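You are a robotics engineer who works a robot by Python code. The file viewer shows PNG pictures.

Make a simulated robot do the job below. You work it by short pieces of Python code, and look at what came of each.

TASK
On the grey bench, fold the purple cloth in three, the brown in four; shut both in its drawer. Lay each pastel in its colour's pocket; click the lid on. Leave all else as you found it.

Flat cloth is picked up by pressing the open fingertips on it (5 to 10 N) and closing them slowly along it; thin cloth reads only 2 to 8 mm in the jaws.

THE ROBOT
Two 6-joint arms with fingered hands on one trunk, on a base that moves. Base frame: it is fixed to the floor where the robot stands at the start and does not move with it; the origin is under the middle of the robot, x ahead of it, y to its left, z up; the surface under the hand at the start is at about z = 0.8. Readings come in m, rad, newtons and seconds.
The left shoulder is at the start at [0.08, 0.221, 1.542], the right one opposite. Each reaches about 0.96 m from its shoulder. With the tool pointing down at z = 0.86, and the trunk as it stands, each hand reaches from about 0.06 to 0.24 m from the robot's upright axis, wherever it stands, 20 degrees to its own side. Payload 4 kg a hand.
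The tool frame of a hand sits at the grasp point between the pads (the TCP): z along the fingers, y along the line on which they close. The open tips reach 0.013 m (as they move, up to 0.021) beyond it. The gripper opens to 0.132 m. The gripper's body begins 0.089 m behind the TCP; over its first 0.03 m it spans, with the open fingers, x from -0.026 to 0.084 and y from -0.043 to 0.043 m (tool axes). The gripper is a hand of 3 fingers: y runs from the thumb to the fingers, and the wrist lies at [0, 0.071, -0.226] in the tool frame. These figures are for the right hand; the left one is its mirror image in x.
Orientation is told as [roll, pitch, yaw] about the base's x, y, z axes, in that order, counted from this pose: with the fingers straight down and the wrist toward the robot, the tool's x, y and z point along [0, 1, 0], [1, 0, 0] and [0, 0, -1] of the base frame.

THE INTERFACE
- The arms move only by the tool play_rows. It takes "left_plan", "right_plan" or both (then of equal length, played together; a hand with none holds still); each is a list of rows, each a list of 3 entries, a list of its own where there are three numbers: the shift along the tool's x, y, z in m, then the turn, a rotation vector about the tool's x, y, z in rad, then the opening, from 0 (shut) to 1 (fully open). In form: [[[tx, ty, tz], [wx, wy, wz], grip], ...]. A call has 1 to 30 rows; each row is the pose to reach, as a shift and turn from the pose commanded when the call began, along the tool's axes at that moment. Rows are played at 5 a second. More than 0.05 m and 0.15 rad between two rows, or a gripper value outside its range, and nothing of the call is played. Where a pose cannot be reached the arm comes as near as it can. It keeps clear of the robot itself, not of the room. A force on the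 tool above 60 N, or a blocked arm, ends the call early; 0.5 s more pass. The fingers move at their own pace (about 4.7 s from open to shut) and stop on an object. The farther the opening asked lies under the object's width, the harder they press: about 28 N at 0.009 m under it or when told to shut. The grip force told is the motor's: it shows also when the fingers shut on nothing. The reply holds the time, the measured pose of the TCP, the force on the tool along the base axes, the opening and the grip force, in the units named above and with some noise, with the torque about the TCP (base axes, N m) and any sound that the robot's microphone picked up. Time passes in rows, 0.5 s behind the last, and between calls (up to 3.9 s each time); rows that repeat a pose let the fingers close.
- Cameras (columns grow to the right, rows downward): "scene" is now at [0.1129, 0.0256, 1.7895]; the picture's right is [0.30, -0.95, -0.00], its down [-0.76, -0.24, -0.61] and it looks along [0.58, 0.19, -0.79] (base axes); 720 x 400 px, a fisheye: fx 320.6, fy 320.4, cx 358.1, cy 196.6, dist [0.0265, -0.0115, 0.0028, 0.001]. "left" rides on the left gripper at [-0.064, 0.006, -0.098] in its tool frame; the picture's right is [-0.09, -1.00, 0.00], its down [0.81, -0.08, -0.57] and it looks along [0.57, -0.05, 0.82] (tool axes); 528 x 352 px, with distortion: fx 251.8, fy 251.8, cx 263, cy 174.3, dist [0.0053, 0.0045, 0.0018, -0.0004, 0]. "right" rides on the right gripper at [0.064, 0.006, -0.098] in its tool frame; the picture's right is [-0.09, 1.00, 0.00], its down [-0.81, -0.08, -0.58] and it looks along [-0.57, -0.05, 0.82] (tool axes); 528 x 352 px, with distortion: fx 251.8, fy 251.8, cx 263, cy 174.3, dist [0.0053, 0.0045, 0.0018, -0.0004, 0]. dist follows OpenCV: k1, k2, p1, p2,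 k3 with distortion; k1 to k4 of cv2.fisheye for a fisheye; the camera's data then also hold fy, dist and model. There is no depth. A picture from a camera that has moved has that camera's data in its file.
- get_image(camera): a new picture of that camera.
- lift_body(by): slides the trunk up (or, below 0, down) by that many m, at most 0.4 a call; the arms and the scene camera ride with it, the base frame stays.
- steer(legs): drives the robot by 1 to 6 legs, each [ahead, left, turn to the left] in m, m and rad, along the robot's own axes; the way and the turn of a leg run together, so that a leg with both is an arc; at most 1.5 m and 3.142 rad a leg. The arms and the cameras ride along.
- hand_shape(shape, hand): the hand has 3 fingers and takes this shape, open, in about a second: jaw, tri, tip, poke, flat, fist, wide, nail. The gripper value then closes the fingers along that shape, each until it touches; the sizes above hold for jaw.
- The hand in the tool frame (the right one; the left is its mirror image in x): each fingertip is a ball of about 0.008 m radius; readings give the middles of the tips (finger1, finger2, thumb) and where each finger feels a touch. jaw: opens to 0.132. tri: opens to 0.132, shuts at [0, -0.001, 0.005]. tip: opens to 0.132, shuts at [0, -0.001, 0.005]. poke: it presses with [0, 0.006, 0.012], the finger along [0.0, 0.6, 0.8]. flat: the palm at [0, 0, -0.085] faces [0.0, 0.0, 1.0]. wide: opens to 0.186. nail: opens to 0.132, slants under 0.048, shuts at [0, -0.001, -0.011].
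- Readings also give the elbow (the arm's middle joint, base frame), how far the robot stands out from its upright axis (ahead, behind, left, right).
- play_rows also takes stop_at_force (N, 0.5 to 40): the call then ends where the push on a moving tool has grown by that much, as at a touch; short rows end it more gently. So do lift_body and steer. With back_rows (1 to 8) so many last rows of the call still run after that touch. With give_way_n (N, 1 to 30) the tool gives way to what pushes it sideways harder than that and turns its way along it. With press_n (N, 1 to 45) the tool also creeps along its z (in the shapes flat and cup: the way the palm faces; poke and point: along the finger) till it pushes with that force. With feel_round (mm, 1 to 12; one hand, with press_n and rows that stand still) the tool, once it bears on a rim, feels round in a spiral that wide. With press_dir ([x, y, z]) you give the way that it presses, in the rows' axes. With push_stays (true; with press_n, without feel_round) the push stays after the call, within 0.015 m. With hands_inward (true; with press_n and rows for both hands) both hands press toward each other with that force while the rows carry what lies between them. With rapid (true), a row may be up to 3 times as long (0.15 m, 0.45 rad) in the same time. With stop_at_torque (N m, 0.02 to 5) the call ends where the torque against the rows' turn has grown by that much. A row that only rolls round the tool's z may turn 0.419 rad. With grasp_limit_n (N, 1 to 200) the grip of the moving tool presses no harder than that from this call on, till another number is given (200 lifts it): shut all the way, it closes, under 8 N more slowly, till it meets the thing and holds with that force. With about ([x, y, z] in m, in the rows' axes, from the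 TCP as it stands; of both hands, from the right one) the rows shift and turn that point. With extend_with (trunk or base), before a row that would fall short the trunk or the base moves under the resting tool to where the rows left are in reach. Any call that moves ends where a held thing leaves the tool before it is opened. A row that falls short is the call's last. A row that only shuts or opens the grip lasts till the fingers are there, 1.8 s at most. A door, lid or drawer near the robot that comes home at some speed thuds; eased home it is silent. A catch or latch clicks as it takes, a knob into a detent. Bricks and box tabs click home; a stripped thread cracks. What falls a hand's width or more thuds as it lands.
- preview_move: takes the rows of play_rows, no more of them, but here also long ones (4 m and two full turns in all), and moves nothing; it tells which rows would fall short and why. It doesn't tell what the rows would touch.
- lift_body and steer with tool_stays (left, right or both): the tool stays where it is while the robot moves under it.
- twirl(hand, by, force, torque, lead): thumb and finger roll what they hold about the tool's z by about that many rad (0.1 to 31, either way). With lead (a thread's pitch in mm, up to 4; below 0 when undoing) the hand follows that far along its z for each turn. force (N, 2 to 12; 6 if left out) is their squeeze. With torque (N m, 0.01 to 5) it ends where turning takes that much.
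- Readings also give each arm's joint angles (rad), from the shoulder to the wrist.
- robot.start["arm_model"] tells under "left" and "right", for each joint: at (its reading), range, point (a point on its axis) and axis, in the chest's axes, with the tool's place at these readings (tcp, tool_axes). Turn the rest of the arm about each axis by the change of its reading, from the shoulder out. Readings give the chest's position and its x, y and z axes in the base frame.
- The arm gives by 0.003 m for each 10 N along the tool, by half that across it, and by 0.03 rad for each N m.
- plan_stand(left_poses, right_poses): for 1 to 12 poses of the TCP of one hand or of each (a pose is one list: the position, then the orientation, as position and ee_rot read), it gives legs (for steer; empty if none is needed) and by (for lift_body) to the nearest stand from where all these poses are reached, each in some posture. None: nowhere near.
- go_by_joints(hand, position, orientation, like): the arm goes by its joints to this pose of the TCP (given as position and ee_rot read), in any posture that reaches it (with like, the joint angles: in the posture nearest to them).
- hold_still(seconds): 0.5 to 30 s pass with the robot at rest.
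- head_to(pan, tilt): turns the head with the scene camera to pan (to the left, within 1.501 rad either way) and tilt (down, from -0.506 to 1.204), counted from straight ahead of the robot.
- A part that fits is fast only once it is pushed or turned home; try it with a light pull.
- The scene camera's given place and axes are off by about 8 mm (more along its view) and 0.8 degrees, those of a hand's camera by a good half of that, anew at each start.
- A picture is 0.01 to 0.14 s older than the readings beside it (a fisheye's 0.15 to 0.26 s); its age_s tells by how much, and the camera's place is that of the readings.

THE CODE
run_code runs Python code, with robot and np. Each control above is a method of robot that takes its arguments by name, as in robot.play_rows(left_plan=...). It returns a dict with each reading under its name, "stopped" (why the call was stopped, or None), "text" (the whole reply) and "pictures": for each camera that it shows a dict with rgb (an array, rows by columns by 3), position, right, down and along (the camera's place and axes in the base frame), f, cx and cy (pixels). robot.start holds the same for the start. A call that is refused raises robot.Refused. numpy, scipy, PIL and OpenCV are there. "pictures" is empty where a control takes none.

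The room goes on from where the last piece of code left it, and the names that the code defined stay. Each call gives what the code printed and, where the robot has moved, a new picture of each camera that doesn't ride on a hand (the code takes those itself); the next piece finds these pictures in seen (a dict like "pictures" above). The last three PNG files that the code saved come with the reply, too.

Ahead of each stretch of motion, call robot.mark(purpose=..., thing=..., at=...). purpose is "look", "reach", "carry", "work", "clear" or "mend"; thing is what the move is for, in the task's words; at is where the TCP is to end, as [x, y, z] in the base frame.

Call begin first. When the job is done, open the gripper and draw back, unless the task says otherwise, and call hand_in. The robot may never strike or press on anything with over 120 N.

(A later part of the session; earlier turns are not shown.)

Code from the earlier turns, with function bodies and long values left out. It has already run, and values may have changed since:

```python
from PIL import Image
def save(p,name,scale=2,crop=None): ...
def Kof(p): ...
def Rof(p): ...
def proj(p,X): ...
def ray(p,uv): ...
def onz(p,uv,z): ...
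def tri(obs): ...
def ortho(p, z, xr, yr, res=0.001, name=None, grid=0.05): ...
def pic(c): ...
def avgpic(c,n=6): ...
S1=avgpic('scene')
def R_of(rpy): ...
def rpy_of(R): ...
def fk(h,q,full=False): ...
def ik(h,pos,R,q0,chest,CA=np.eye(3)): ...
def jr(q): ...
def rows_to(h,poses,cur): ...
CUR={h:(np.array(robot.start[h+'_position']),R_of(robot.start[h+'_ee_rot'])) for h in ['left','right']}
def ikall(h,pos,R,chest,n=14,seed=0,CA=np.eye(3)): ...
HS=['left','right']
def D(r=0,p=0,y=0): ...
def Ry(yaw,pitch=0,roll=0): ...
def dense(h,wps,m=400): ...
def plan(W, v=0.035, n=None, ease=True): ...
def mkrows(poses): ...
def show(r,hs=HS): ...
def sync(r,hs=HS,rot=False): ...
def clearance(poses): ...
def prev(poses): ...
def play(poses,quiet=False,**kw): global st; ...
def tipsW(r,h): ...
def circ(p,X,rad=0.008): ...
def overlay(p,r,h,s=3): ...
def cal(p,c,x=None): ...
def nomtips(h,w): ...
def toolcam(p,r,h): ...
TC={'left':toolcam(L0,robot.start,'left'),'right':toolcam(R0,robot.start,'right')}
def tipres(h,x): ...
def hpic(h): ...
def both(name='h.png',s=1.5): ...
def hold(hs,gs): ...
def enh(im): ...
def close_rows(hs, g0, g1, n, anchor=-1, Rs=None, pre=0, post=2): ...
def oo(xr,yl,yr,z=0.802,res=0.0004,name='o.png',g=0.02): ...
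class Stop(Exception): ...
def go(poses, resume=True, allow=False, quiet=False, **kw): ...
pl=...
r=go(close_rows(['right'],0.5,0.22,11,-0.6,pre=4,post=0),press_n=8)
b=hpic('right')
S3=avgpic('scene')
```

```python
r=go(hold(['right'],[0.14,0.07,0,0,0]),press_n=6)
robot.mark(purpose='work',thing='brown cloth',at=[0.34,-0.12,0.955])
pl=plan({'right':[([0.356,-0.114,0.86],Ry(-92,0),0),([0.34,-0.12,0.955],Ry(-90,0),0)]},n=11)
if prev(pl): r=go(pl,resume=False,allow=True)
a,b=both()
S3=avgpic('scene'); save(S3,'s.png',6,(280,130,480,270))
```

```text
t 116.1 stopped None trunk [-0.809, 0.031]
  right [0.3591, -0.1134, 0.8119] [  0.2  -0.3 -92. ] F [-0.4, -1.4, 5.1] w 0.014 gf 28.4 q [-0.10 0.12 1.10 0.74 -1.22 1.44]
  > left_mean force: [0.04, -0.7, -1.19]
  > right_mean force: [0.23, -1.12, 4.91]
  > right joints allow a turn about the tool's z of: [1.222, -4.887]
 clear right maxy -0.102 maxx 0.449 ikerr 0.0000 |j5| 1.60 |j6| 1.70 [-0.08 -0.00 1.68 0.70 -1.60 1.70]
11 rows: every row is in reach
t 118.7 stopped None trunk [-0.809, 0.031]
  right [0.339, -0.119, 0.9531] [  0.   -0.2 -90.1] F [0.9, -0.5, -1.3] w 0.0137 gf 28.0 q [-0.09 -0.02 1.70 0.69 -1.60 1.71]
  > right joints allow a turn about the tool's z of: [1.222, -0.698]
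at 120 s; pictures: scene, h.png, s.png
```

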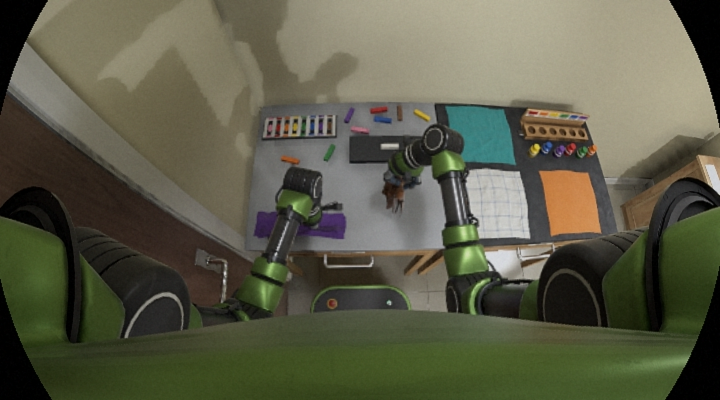

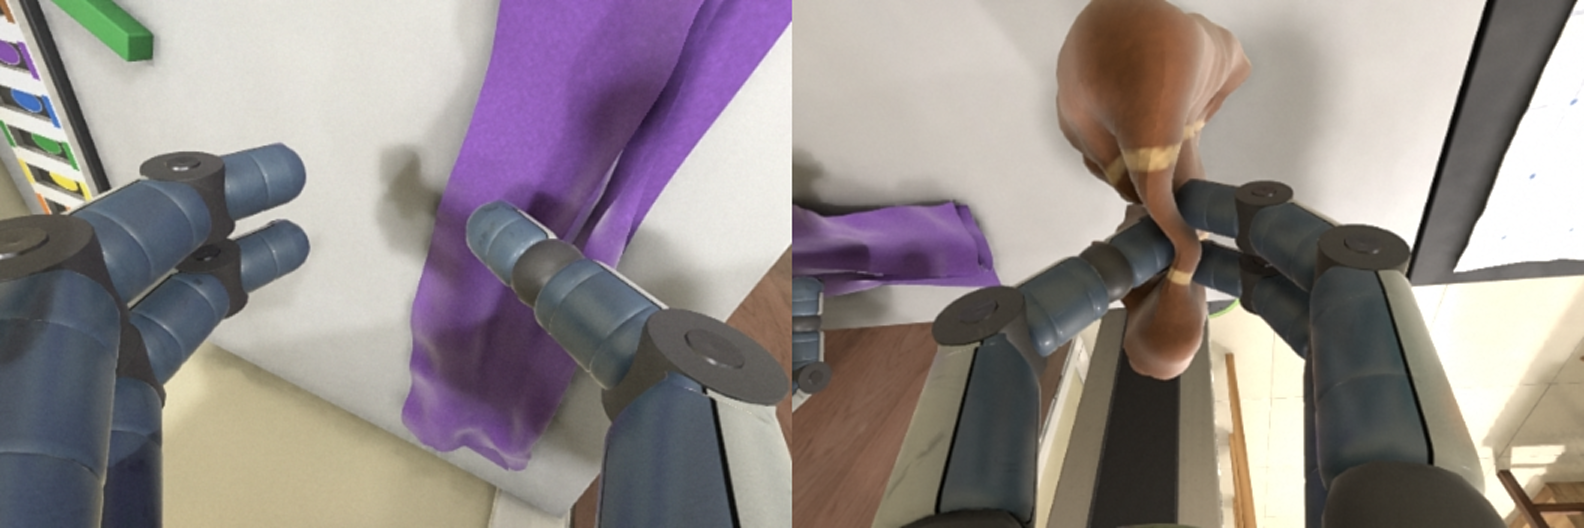

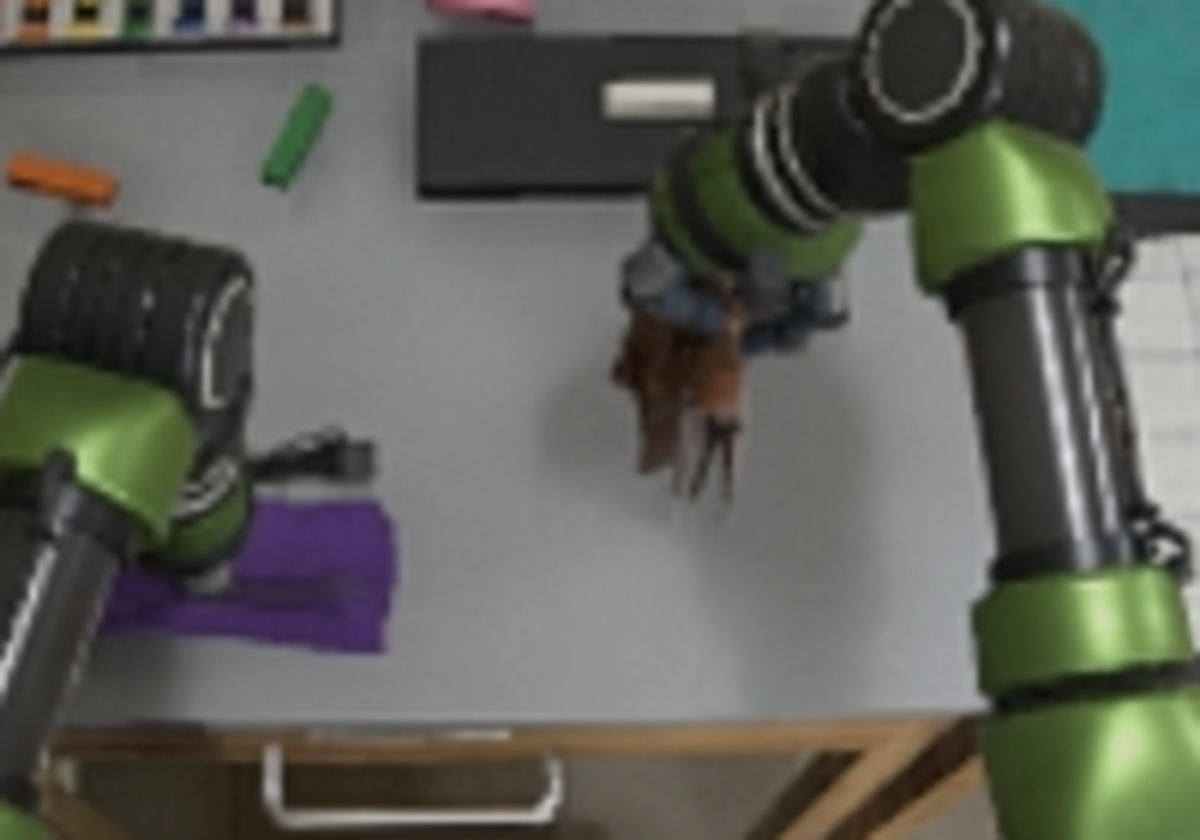

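```python
robot.mark(purpose='work',thing='brown cloth',at=[0.275,-0.25,0.828])
pl=plan({'right':[([0.30,-0.122,0.93],Ry(-90,0,-12),0),([0.285,-0.16,0.905],Ry(-90,0,-20),0),([0.278,-0.208,0.868],Ry(-90,0,-26),0),([0.275,-0.252,0.828],Ry(-90,0,-30),0)]},n=18)
print(pl['right'][-1][1][:,2])
ok=prev(pl)
```

```text
[-0.    -0.5   -0.866]
 clear right maxy -0.086 maxx 0.428 ikerr 0.0000 |j5| 1.60 |j6| 1.81 [-0.07 -0.12 1.44 0.18 -1.32 1.59]
18 rows: every row is in reach
at 120 s; pictures: scene
```

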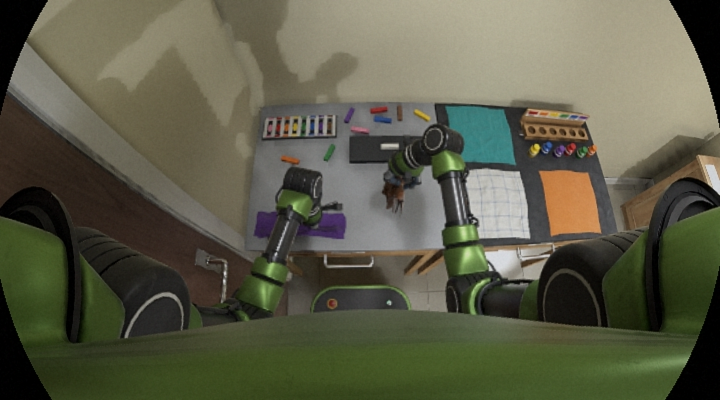

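```python
pl=plan({'right':[([0.30,-0.122,0.93],Ry(-90,0,12),0),([0.285,-0.16,0.905],Ry(-90,0,20),0),([0.278,-0.208,0.868],Ry(-90,0,26),0),([0.275,-0.252,0.828],Ry(-90,0,30),0)]},n=18)
print(pl['right'][-1][1][:,2])
if prev(pl): r=go(pl,resume=False,allow=True)
b=hpic('right'); save(b,'r.png',2)
S3=avgpic('scene'); ortho(S3,0.805,(0.1,0.5),(-0.32,0.2),0.0004,'s.png')
```

```text
[ 0.     0.5   -0.866]
 clear right maxy -0.107 maxx 0.428 ikerr 0.0000 |j5| 1.85 |j6| 1.70 [0.58 0.16 0.88 0.96 -1.85 0.85]
18 rows: every row is in reach
t 123.9 stopped None trunk [-0.809, 0.031]
  right [0.2742, -0.252, 0.8266] [  0.1  29.5 -90.1] F [1.6, -1.1, -0.4] w 0.0137 gf 28.2 q [0.58 0.14 0.91 0.95 -1.85 0.86]
  > right joints allow a turn about the tool's z of: [1.92, -0.698]
at 124 s; pictures: scene, r.png, s.png
```

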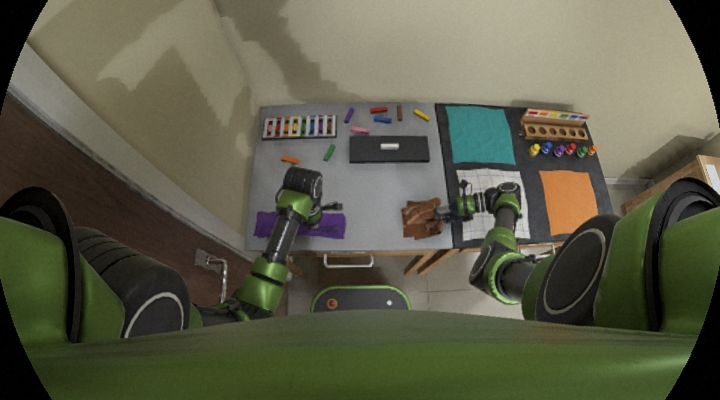

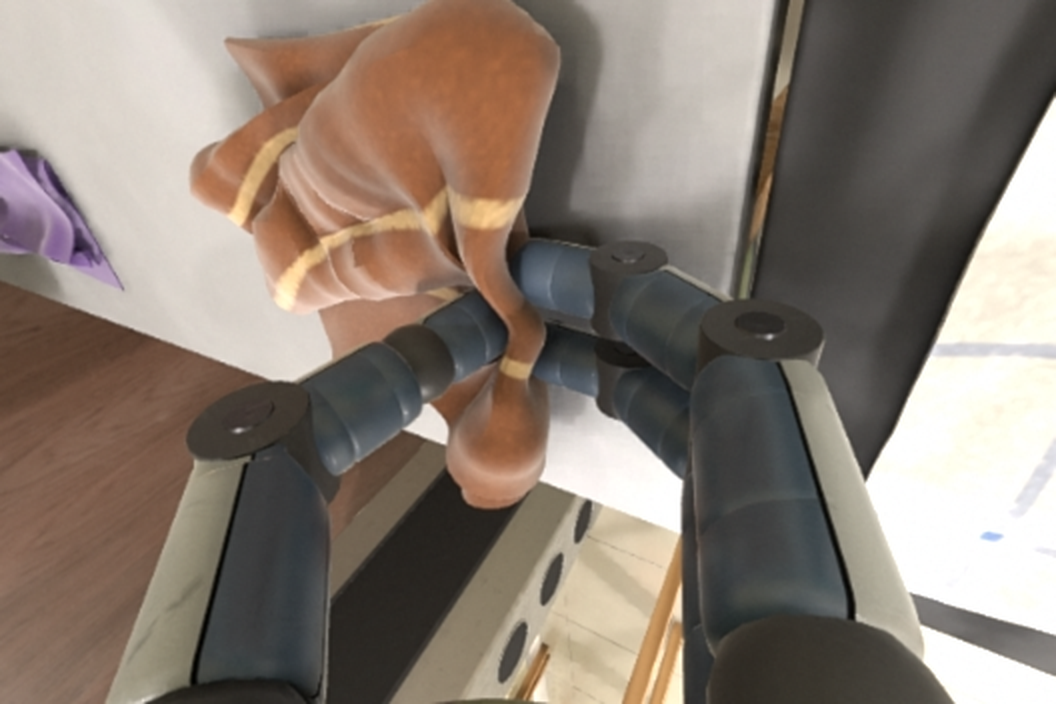

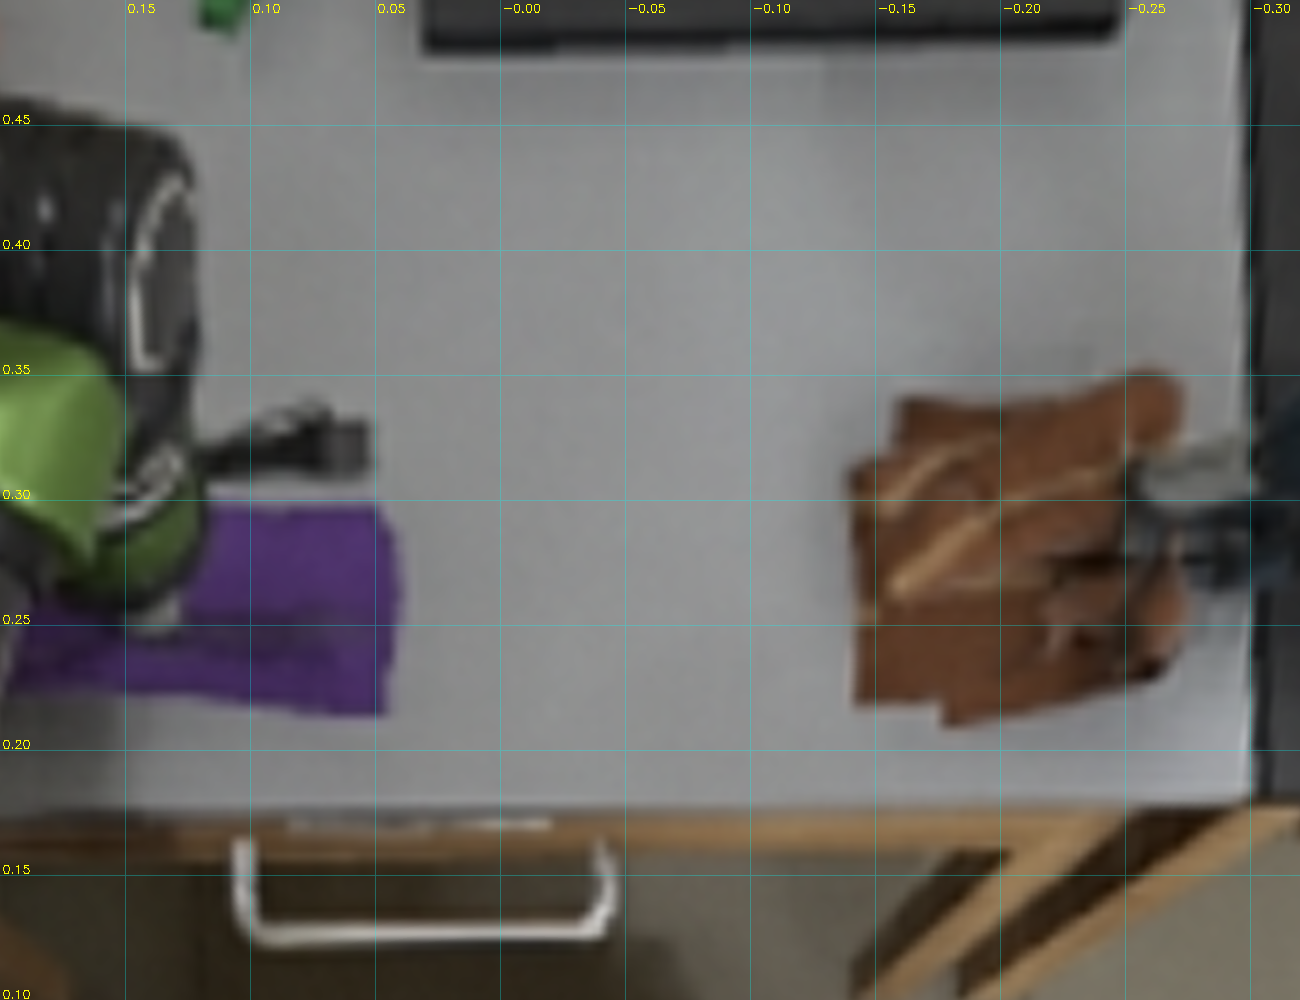

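```python
Sa=avgpic('scene')
robot.mark(purpose='carry',thing='brown cloth',at=[0.03,-0.2,0.96])
pl=plan({'right':[([0.275,-0.215,0.875],Ry(-90,0,22),0),([0.275,-0.19,0.962],Ry(-90,0,0),0)],
         'left':[([0.29,0.11,0.89],Ry(0,-30),0.35),([0.28,0.09,0.89],Ry(0,-38),0.35)]},n=12)
if prev(pl):
    r=go(pl,resume=False)
    robot.mark(purpose='reach',thing='drawer',at=[0.03,0.09,0.89])
    st=robot.steer(legs=[[-0.25,0,0]]); show(st); print(st['robot x, y, heading'],st['chest position'],st['chest axes'])
    Sb=avgpic('scene'); save(Sb,'s.png',5,(230,80,480,260))
    a,b=both()
```

```text
clear right maxy -0.152 maxx 0.365 ikerr 0.0000 |j5| 1.85 |j6| 1.56 [0.12 -0.17 1.88 0.70 -1.75 1.56]
 clear left maxy 0.317 maxx 0.322 ikerr 0.0000 |j5| 1.75 |j6| 0.50 [-0.50 -0.28 1.74 0.02 -1.49 0.50]
12 rows: every row is in reach
t 127.4 stopped None trunk [-0.809, 0.031]
  right [0.2742, -0.1897, 0.9601] [  0.   -0.2 -89.8] F [0.5, -1.1, -0.9] w 0.0133 gf 27.6 q [0.12 -0.18 1.88 0.70 -1.75 1.55]
  left [0.2799, 0.0895, 0.89] [  0.4 -38.1   0. ] F [0.6, -0.2, -1.5] w 0.045 gf 0.2 q [-0.52 -0.28 1.75 0.01 -1.50 0.52]
  > left joints allow a turn about the tool's z of: [3.84, -2.094]
  > right joints allow a turn about the tool's z of: [1.222, -0.349]
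t 130.2 stopped None trunk [-0.809, 0.031]
  left [0.0278, 0.0893, 0.8897] [  0.4 -38.    0. ] F [-0.1, -0.6, -2.2] w 0.045 gf 0.1 q [-0.52 -0.28 1.75 0.01 -1.50 0.52]
  right [0.0218, -0.19, 0.9598] [  0.   -0.2 -89.9] F [-0.1, -0.5, -1.4] w 0.0133 gf 27.4 q [0.12 -0.18 1.88 0.70 -1.75 1.55]
[-0.3665, 0.002, -0.001] [-0.3674, 0.0001, 1.5563] [[1.0, -0.0021, -0.0015], [0.0021, 1.0, 0.0002], [0.0015, -0.0002, 1.0]]
at 130 s; pictures: scene, s.png, h.png
```

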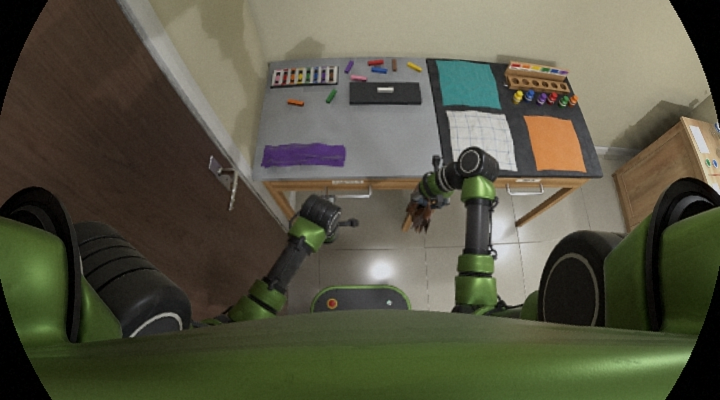

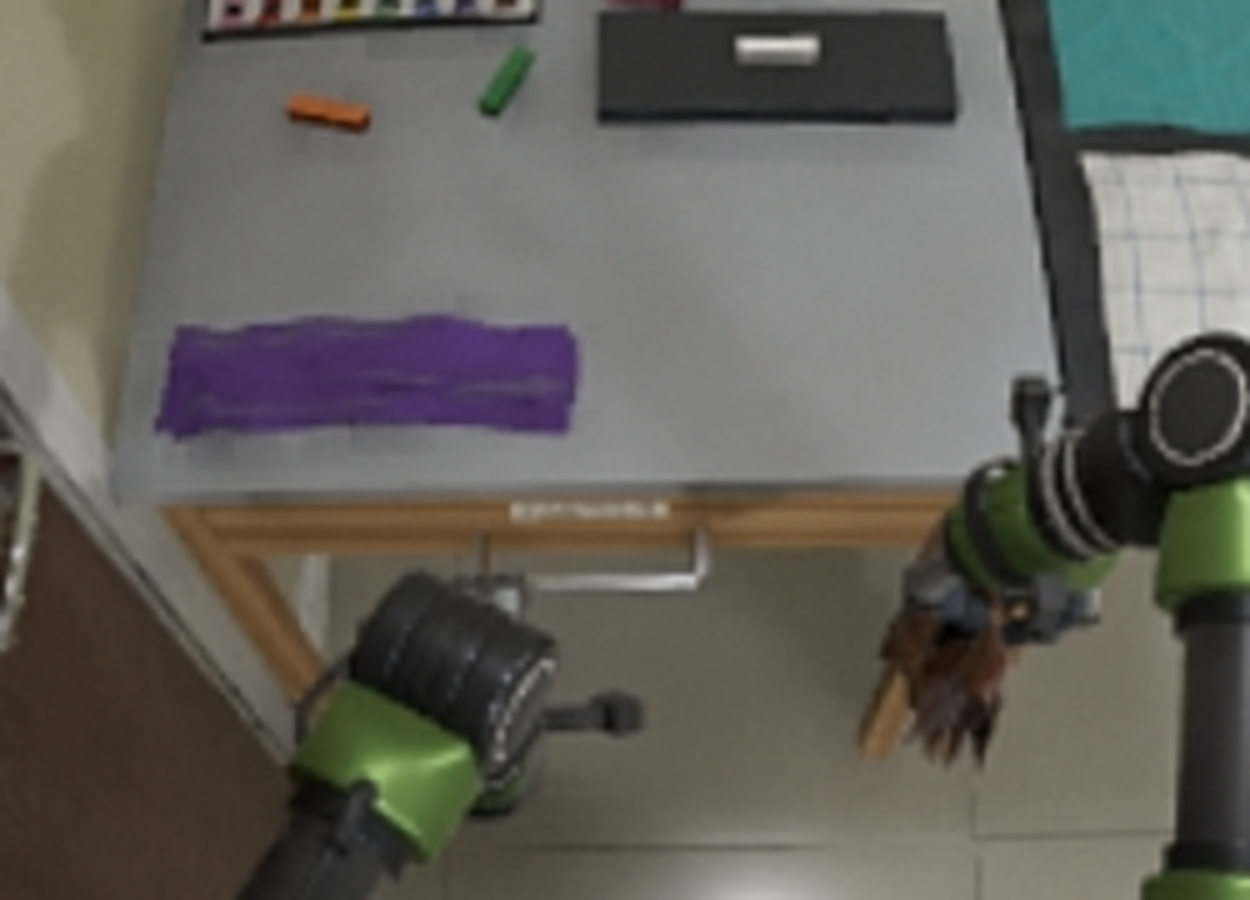

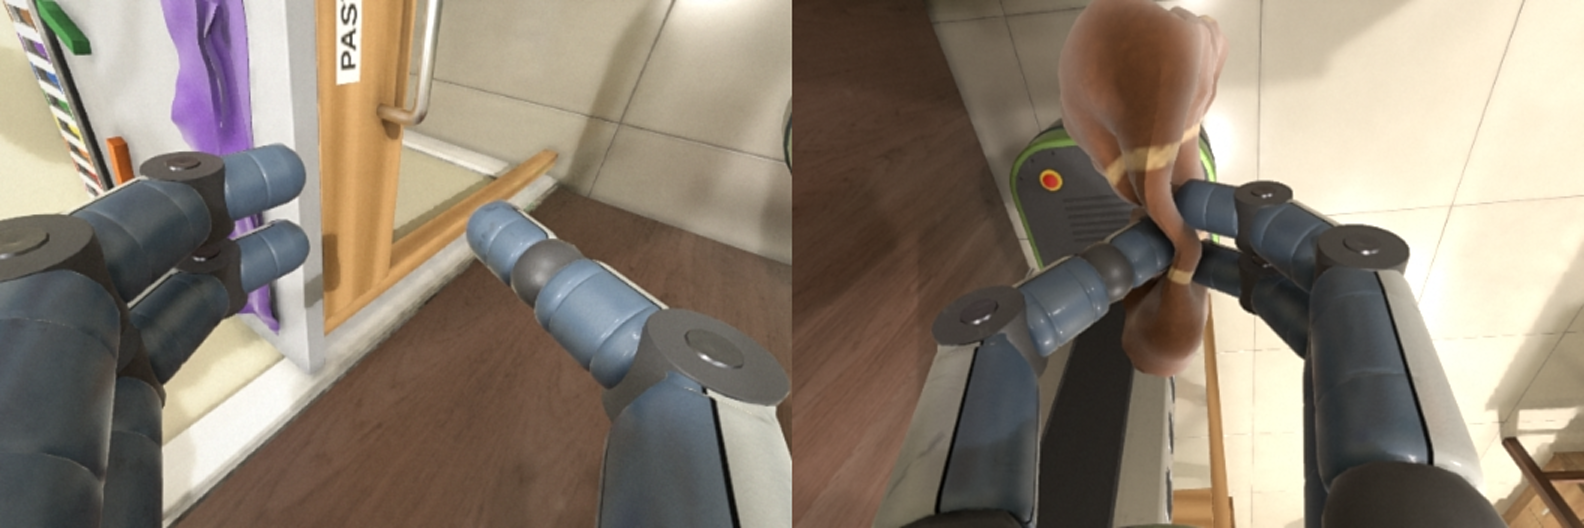

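```python
La=cal(avgpic('left',3),'left')
def crop(p,box,s):
    return np.array(Image.fromarray(p['rgb']).crop(box).resize((int((box[2]-box[0])*s),int((box[3]-box[1])*s)),Image.BICUBIC))
im=np.vstack([crop(S1,(310,280,390,310),12),crop(Sa,(310,245,390,275),12),crop(Sb,(310,175,390,205),12)])
Image.fromarray(im).save('s.png')
save(La,'l.png',4,(180,0,400,270))
```

```text
at 130 s; pictures: s.png, l.png
```

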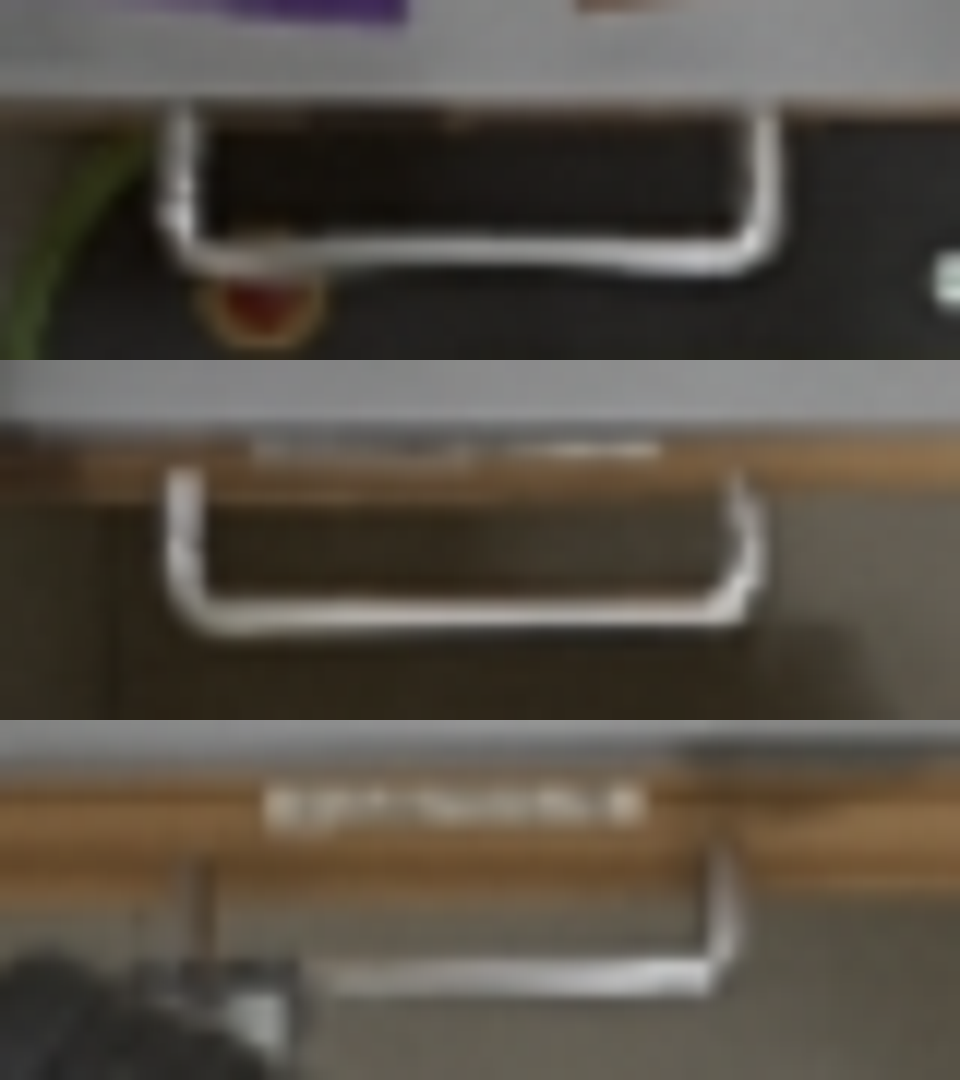

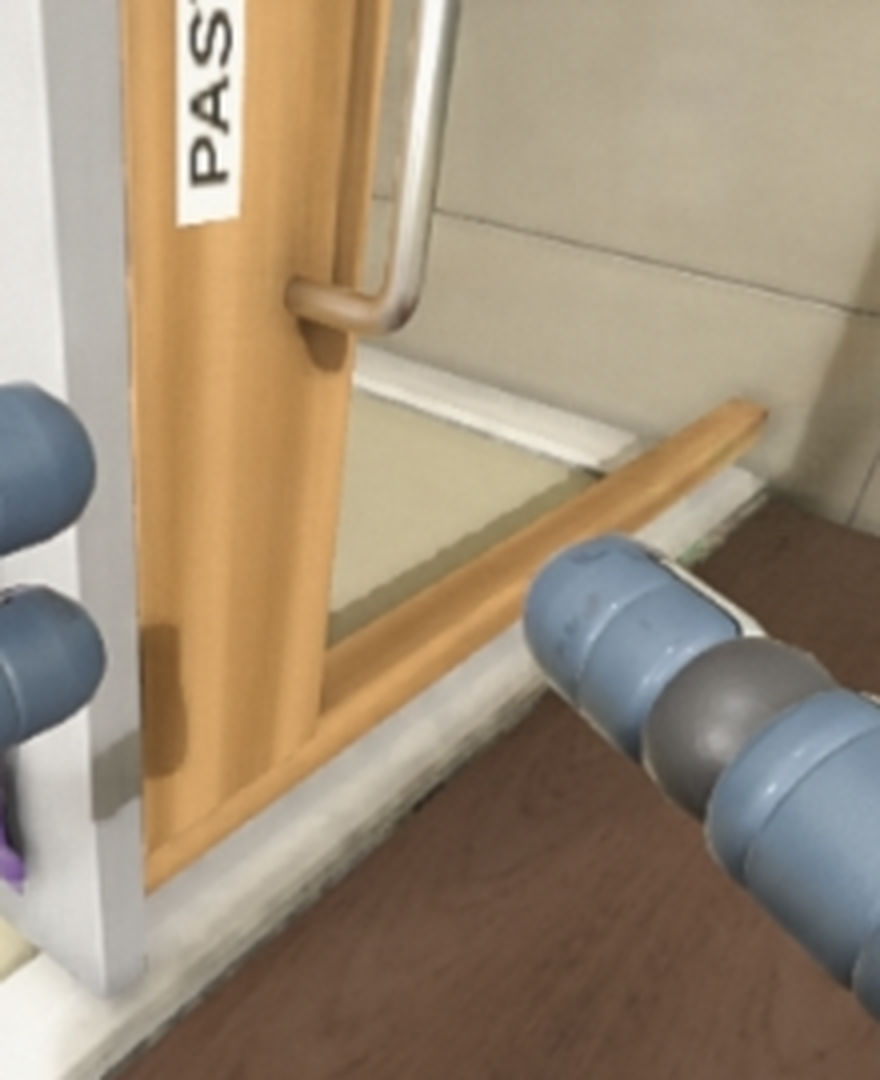

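```python
def px(box,s,u,v): return (box[0]+(u+0.5)/s-0.5, box[1]+(v+0.5)/s-0.5)
b1=(310,280);b2=(310,245);b3=(310,175);bl=(180,0)
print('right corner',tri([(S1,px(b1,12,762,255)),(Sa,px(b2,12,742,612-360)),(Sb,px(b3,12,720,975-720))]))
print('left corner',tri([(S1,px(b1,12,180,252)),(Sa,px(b2,12,185,617-360)),(La,px(bl,4,398,322))]))
print('left foot',tri([(Sa,px(b2,12,185,470-360)),(Sb,px(b3,12,200,855-720)),(La,px(bl,4,290,297))]))
def onx(p,uv,x):
    d=ray(p,uv); t=(x-p['position'][0])/d[:,0]; return p['position']+d*t[:,None]
print('top edge',onz(La,[px(bl,4,44,0),px(bl,4,60,330),px(bl,4,105,995)],0.8))
print('top underside',onx(La,[px(bl,4,122,0),px(bl,4,130,330)],0.177))
for x in (0.18,0.19,0.2): print(x,'drawer bottom',onx(La,[px(bl,4,390,0),px(bl,4,355,345),px(bl,4,318,738)],x))
print('door handle',tri([(S1,(220,307.5)),(Sb,(235,172))]))
```

```text
right corner (array([ 0.142, -0.045,  0.712]), [array([-1. , -0.1]), array([-0.1,  0.2]), array([ 1. , -0.1])])
left corner (array([0.14 , 0.112, 0.71 ]), [array([-0.7,  0.2]), array([-0.1,  0. ]), array([-0.3, -2.7])])
left foot (array([0.183, 0.116, 0.708]), [array([-0.8,  0.2]), array([ 0.3, -0. ]), array([-0.2, -1.6])])
top edge [[0.176 0.045 0.8  ]
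 [0.178 0.111 0.8  ]
 [0.179 0.366 0.8  ]]
top underside [[0.177 0.044 0.778]
 [0.177 0.114 0.778]]
0.18 drawer bottom [[0.18  0.04  0.672]
 [0.18  0.138 0.673]
 [0.18  0.31  0.673]]
0.19 drawer bottom [[0.19  0.04  0.658]
 [0.19  0.143 0.659]
 [0.19  0.323 0.659]]
0.2 drawer bottom [[0.2   0.04  0.644]
 [0.2   0.147 0.645]
 [0.2   0.337 0.645]]
door handle (array([0.096, 0.342, 1.01 ]), [array([-1.2, -0.1]), array([1.1, 0.2])])
at 130 s; pictures: none, as the robot has not moved
```

```python
c=np.array(st['chest position']);CA=np.array(st['chest axes'])
def chk(h,p,R,dc,q0=None,lab=''):
    q,e=ik(h,p,R,st[h+'_joint angles'] if q0 is None else q0,c+dc,CA); pts=fk(h,q,True)[2]@CA+c+dc
    print(lab,h,np.round(p,3),'ok' if e<1e-3 else 'XX%.3f'%e,jr(q),'elb',pts[3],'wr',pts[5]); return q
for dz in [-0.12,-0.17]:
    dc=np.array([0,0,dz]); print('dz',dz)
    chk('right',[0.06,-0.2,0.94],Ry(-90,0),dc); chk('right',[0.06,-0.2,0.94],Ry(-90,-15),dc)
    chk('left',[0.145,0.06,0.706],Ry(0,-55),dc); chk('left',[-0.095,0.06,0.706],Ry(0,-55),dc)
    chk('left',[0.263,0.294,0.815],Ry(-90),dc); chk('right',[0.263,0.096,0.815],Ry(-90),dc)
    chk('left',[0.07,0.2,0.70],Ry(-90),dc); chk('right',[0.07,0.05,0.70],Ry(-90),dc)
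    chk('left',[0.1,0.2,0.86],Ry(-90),dc); chk('right',[0.1,0.05,0.86],Ry(-90),dc)
```

```text
dz -0.12
 right [ 0.06 -0.2   0.94] ok [0.14 -0.03 2.02 0.76 -1.98 1.75] elb [-0.265 -0.225  1.061] wr [ 0.06  -0.271  1.166]
 right [ 0.06 -0.2   0.94] ok [0.16 -0.19 2.15 0.75 -1.78 1.54] elb [-0.324 -0.216  1.061] wr [ 0.002 -0.271  1.158]
 left [0.145 0.06  0.706] ok [-0.50 -0.01 1.18 -0.15 -0.95 0.58] elb [-0.263  0.205  1.061] wr [0.001 0.06  0.893]
 left [-0.095  0.06   0.706] ok [-1.26 -0.43 1.54 -0.29 -1.05 1.40] elb [-0.328  0.335  1.08 ] wr [-0.239  0.06   0.893]
 left [0.263 0.294 0.815] ok [0.01 0.53 0.88 -0.70 -1.44 -1.47] elb [-0.069  0.221  1.133] wr [0.263 0.223 1.041]
 right [0.263 0.096 0.815] XX0.003 [-0.42 0.89 0.21 0.81 -0.94 1.55] elb [-0.004 -0.093  1.23 ] wr [0.259 0.024 1.042]
 left [0.07 0.2  0.7 ] ok [-0.25 0.05 1.21 -0.67 -1.49 -1.19] elb [-0.235  0.206  1.064] wr [0.07  0.129 0.926]
 right [0.07 0.05 0.7 ] ok [-0.51 0.18 1.06 0.74 -0.99 1.74] elb [-0.202 -0.171  1.074] wr [ 0.07  -0.021  0.926]
 left [0.1  0.2  0.86] ok [-0.23 0.05 1.69 -0.71 -1.85 -1.51] elb [-0.235  0.207  1.064] wr [0.1   0.129 1.086]
 right [0.1  0.05 0.86] ok [-0.47 0.16 1.56 0.62 -1.39 2.04] elb [-0.206 -0.177  1.072] wr [ 0.1   -0.021  1.086]
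dz -0.17
 right [ 0.06 -0.2   0.94] XX0.015 [0.13 -0.02 2.14 0.79 -2.01 1.86] elb [-0.26  -0.226  1.011] wr [ 0.048 -0.266  1.159]
 right [ 0.06 -0.2   0.94] ok [0.16 -0.13 2.26 0.78 -1.89 1.66] elb [-0.305 -0.219  1.01 ] wr [ 0.002 -0.271  1.158]
 left [0.145 0.06  0.706] ok [-0.50 -0.08 1.41 -0.14 -1.11 0.55] elb [-0.283  0.216  1.01 ] wr [0.001 0.06  0.893]
 left [-0.095  0.06   0.706] ok [-1.26 -0.49 1.74 -0.27 -1.18 1.35] elb [-0.335  0.357  1.038] wr [-0.239  0.06   0.893]
 left [0.263 0.294 0.815] ok [0.01 0.50 1.08 -0.70 -1.57 -1.58] elb [-0.079  0.221  1.075] wr [0.263 0.223 1.041]
 right [0.263 0.096 0.815] ok [-0.42 0.72 0.70 0.69 -1.19 1.80] elb [-0.041 -0.11   1.129] wr [0.263 0.025 1.041]
 left [0.07 0.2  0.7 ] ok [-0.25 0.00 1.42 -0.67 -1.62 -1.29] elb [-0.253  0.211  1.012] wr [0.07  0.129 0.926]
 right [0.07 0.05 0.7 ] ok [-0.51 0.12 1.29 0.67 -1.12 1.87] elb [-0.22  -0.181  1.019] wr [ 0.07  -0.021  0.926]
 left [0.1  0.2  0.86] ok [-0.23 0.07 1.81 -0.74 -1.96 -1.61] elb [-0.228  0.206  1.015] wr [0.1   0.129 1.086]
 right [0.1  0.05 0.86] ok [-0.47 0.17 1.69 0.61 -1.51 2.12] elb [-0.201 -0.175  1.024] wr [ 0.1   -0.021  1.086]
at 130 s; pictures: none, as the robot has not moved
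```

```python
def tcp_now(h):
    p=pic(h); Rc=Rof(p).T; Rt=Rof(TC[h]).T
    U,_,Vt=np.linalg.svd(Rc@Rt.T); R=U@Vt
    return p['position']-R@TC[h]['position'],R
def resync(hs=HS):
    for h in hs: CUR[h]=tcp_now(h)
robot.mark(purpose='reach',thing='drawer',at=[0.145,0.05,0.706])
st=robot.lift_body(by=-0.07,tool_stays='right'); show(st); resync(); print([CUR[h][0] for h in HS])
Rh=Ry(0,-58); bar=np.array([0.14,0.05,0.71]); zt=Rh[:,2]
pl=plan({'left':[(bar-0.035*zt,Rh,0.27)]},v=0.03)
if prev(pl): r=go(pl)
Lb=hpic('left'); save(Lb,'l.png',2)
```

```text
t 132.0 stopped None trunk [-0.739, 0.101]
  left [0.0279, 0.0893, 0.82] [  0.4 -38.1   0. ] F [0.4, 0.3, -1.0] w 0.045 gf 0.0 q [-0.52 -0.28 1.75 0.01 -1.50 0.52]
  right [0.0223, -0.1904, 0.9608] [  0.1  -0.2 -89.9] F [0.5, -0.6, -0.3] w 0.0133 gf 27.4 q [0.12 -0.16 2.07 0.74 -1.91 1.70]
[array([0.028, 0.089, 0.82 ]), array([ 0.022, -0.189,  0.961])]
 clear left maxy 0.316 maxx 0.049 ikerr 0.0000 |j5| 1.44 |j6| 0.75 [-0.60 -0.04 1.09 -0.24 -0.81 0.75]
6 rows: every row is in reach
t 133.6 stopped None trunk [-0.739, 0.101]
  left [0.1096, 0.0504, 0.7288] [  0.2 -58.1  -0.1] F [-0.3, 0.7, -2.8] w 0.0346 gf 0.0 q [-0.61 -0.05 1.11 -0.25 -0.81 0.76]
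  > left joints allow a turn about the tool's z of: [1.745, -1.047]
at 134 s; pictures: scene, l.png
```

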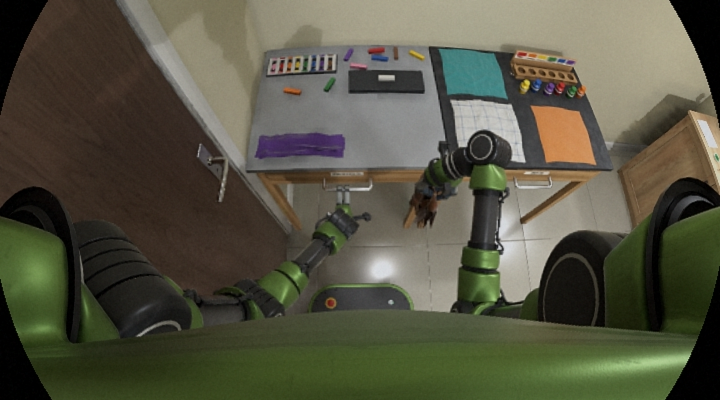

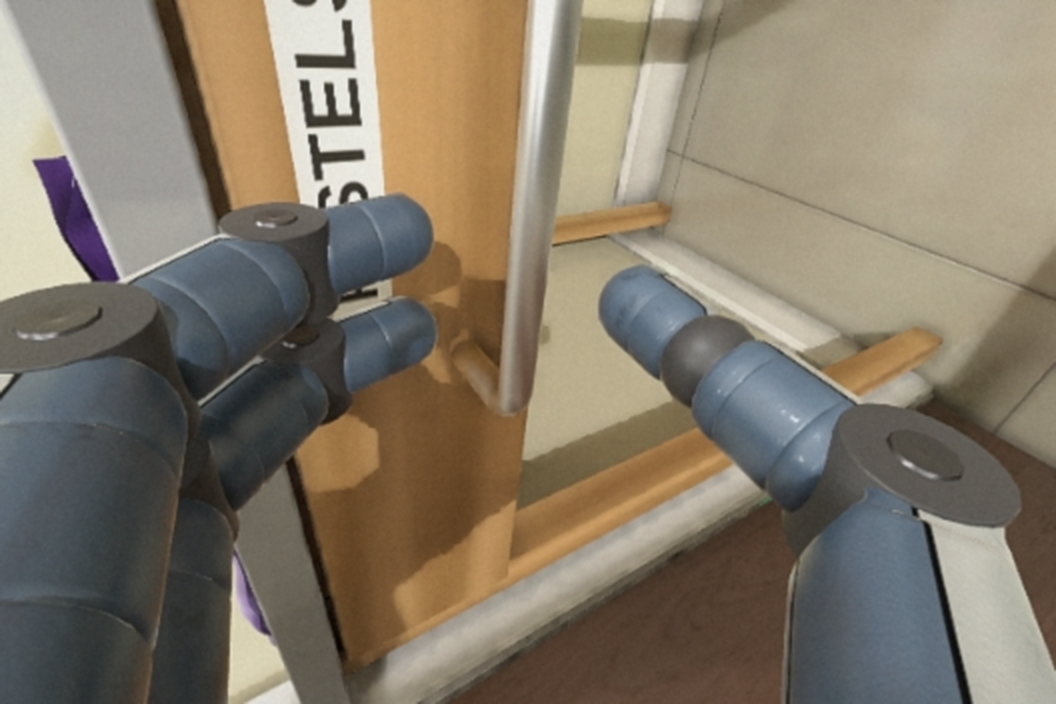

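```python
def line_y(obs):
    A=[];B=[]
    for p,uv in obs:
        d=ray(p,uv)[0]; n=np.array([d[2],-d[0]]); n/=np.linalg.norm(n); A.append(n); B.append(n@p['position'][[0,2]])
    return np.linalg.lstsq(np.array(A),np.array(B),rcond=None)[0]
xz=line_y([(La,px(bl,4,440,0)),(La,px(bl,4,417,200)),(Lb,(276.3,0)),(Lb,(262.5,150)),(S1,px(b1,12,470,250))]); print(xz)
print('foot',tri([(La,px(bl,4,292,297)),(Lb,(231,172)),(Sa,px(b2,12,185,470-360))]))
bar=np.array([xz[0],0.05,xz[1]])
assert np.linalg.norm(bar-[0.14,0.05,0.71])<0.01
pl=plan({'left':[(bar+0.003*zt,Rh,0.22)]},n=5)
r=go(pl,stop_at_force=8,allow=True)
if not r['stopped']:
    robot.mark(purpose='work',thing='drawer',at=[0.03,0.05,0.706])
    r=go(hold(['left'],[0.15,0.08,0,0,0,0])); print(r['left_fingertips'])
Lb=hpic('left'); save(Lb,'l.png',2)
```

```text
[0.143 0.703]
foot (array([0.184, 0.115, 0.704]), [array([ 0.4, -2.5]), array([-0.4,  0.9]), array([-0.7, -0. ])])
t 135.8 stopped None trunk [-0.739, 0.101]
  left [0.1454, 0.0498, 0.7021] [  0.1 -58.    0. ] F [-0.3, 0.0, -2.1] w 0.0292 gf 0.0 q [-0.55 0.10 0.83 -0.26 -0.68 0.74]
  > left joints allow a turn about the tool's z of: [0.873, -0.873]
t 138.1 stopped None trunk [-0.739, 0.101]
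  left [0.1464, 0.05, 0.7013] [  0.1 -58.    0. ] F [3.3, -0.4, -1.9] w 0.0148 gf 28.2 q [-0.55 0.10 0.82 -0.27 -0.67 0.74]
  > left_mean force: [1.42, -0.12, -2.01]
  > left_touch: [[-0.0111, 0.0064, 0.0008], [0.0113, 0.0057, 0.001], [-0.0006, -0.0055, 0.0001]]
  > right_mean force: [0.39, -0.86, -0.44]
  > left joints allow a turn about the tool's z of: [0.873, -0.873]
[[-0.0123, 0.0119, 0.0034], [0.0128, 0.0101, 0.0037], [0.0008, -0.0101, 0.0009]]
at 138 s; pictures: scene, l.png
```

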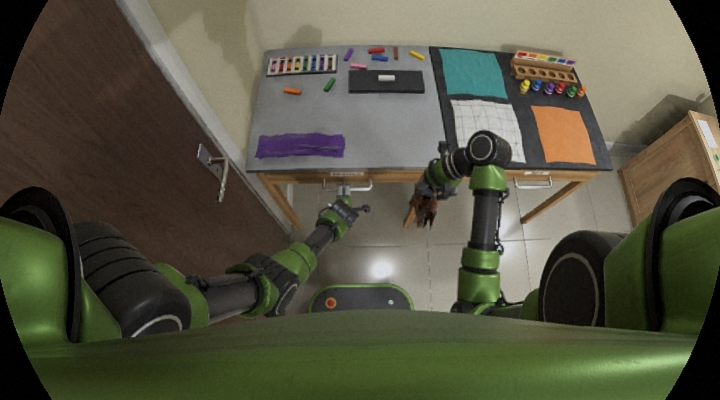

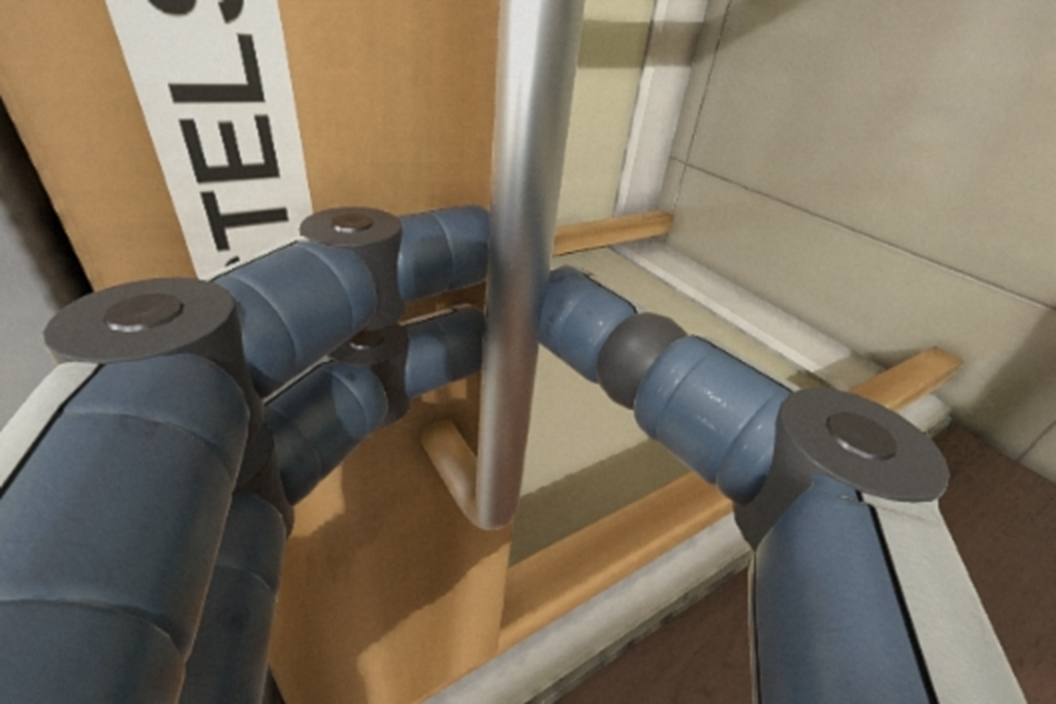

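```python
p0=CUR['left'][0].copy(); HANDLE0=p0.copy()
for d in [0.12,0.14,0.16]:
    pl=plan({'left':[(p0-[d,0,0],Rh,0)]},n=16); prev(pl)
pl=plan({'left':[(p0-[0.13,0,0],Rh,0)]},n=16)
robot.mark(purpose='work',thing='drawer',at=list(p0-[0.13,0,0]))
r=go(pl,resume=False,allow=True,give_way_n=8)
Lb=hpic('left'); save(Lb,'l.png',2)
S3=avgpic('scene'); save(S3,'s.png',5,(230,100,480,280))
```

```text
clear left maxy 0.301 maxx 0.082 ikerr 0.0000 |j5| 0.76 |j6| 1.03 [-0.81 -0.16 1.11 -0.33 -0.76 1.03]
16 rows: every row is in reach
 clear left maxy 0.311 maxx 0.082 ikerr 0.0000 |j5| 0.77 |j6| 1.10 [-0.88 -0.19 1.14 -0.35 -0.77 1.10]
16 rows: every row is in reach
 clear left maxy 0.322 maxx 0.082 ikerr 0.0000 |j5| 0.79 |j6| 1.19 [-0.95 -0.22 1.17 -0.36 -0.79 1.19]
16 rows: every row is in reach
t 141.8 stopped None trunk [-0.739, 0.101]
  left [0.0208, 0.0497, 0.701] [ -0.1 -58.1   0.2] F [15.7, 3.2, -2.3] w 0.013 gf 28.1 q [-0.84 -0.17 1.12 -0.35 -0.76 1.07]
  > left_touch: [[-0.0123, 0.0083, 0.0025], [0.0105, 0.0078, 0.0015], [-0.0001, -0.0039, -0.0001]]
  > left joints allow a turn about the tool's z of: [1.571, -0.873]
at 142 s; pictures: scene, l.png, s.png
```

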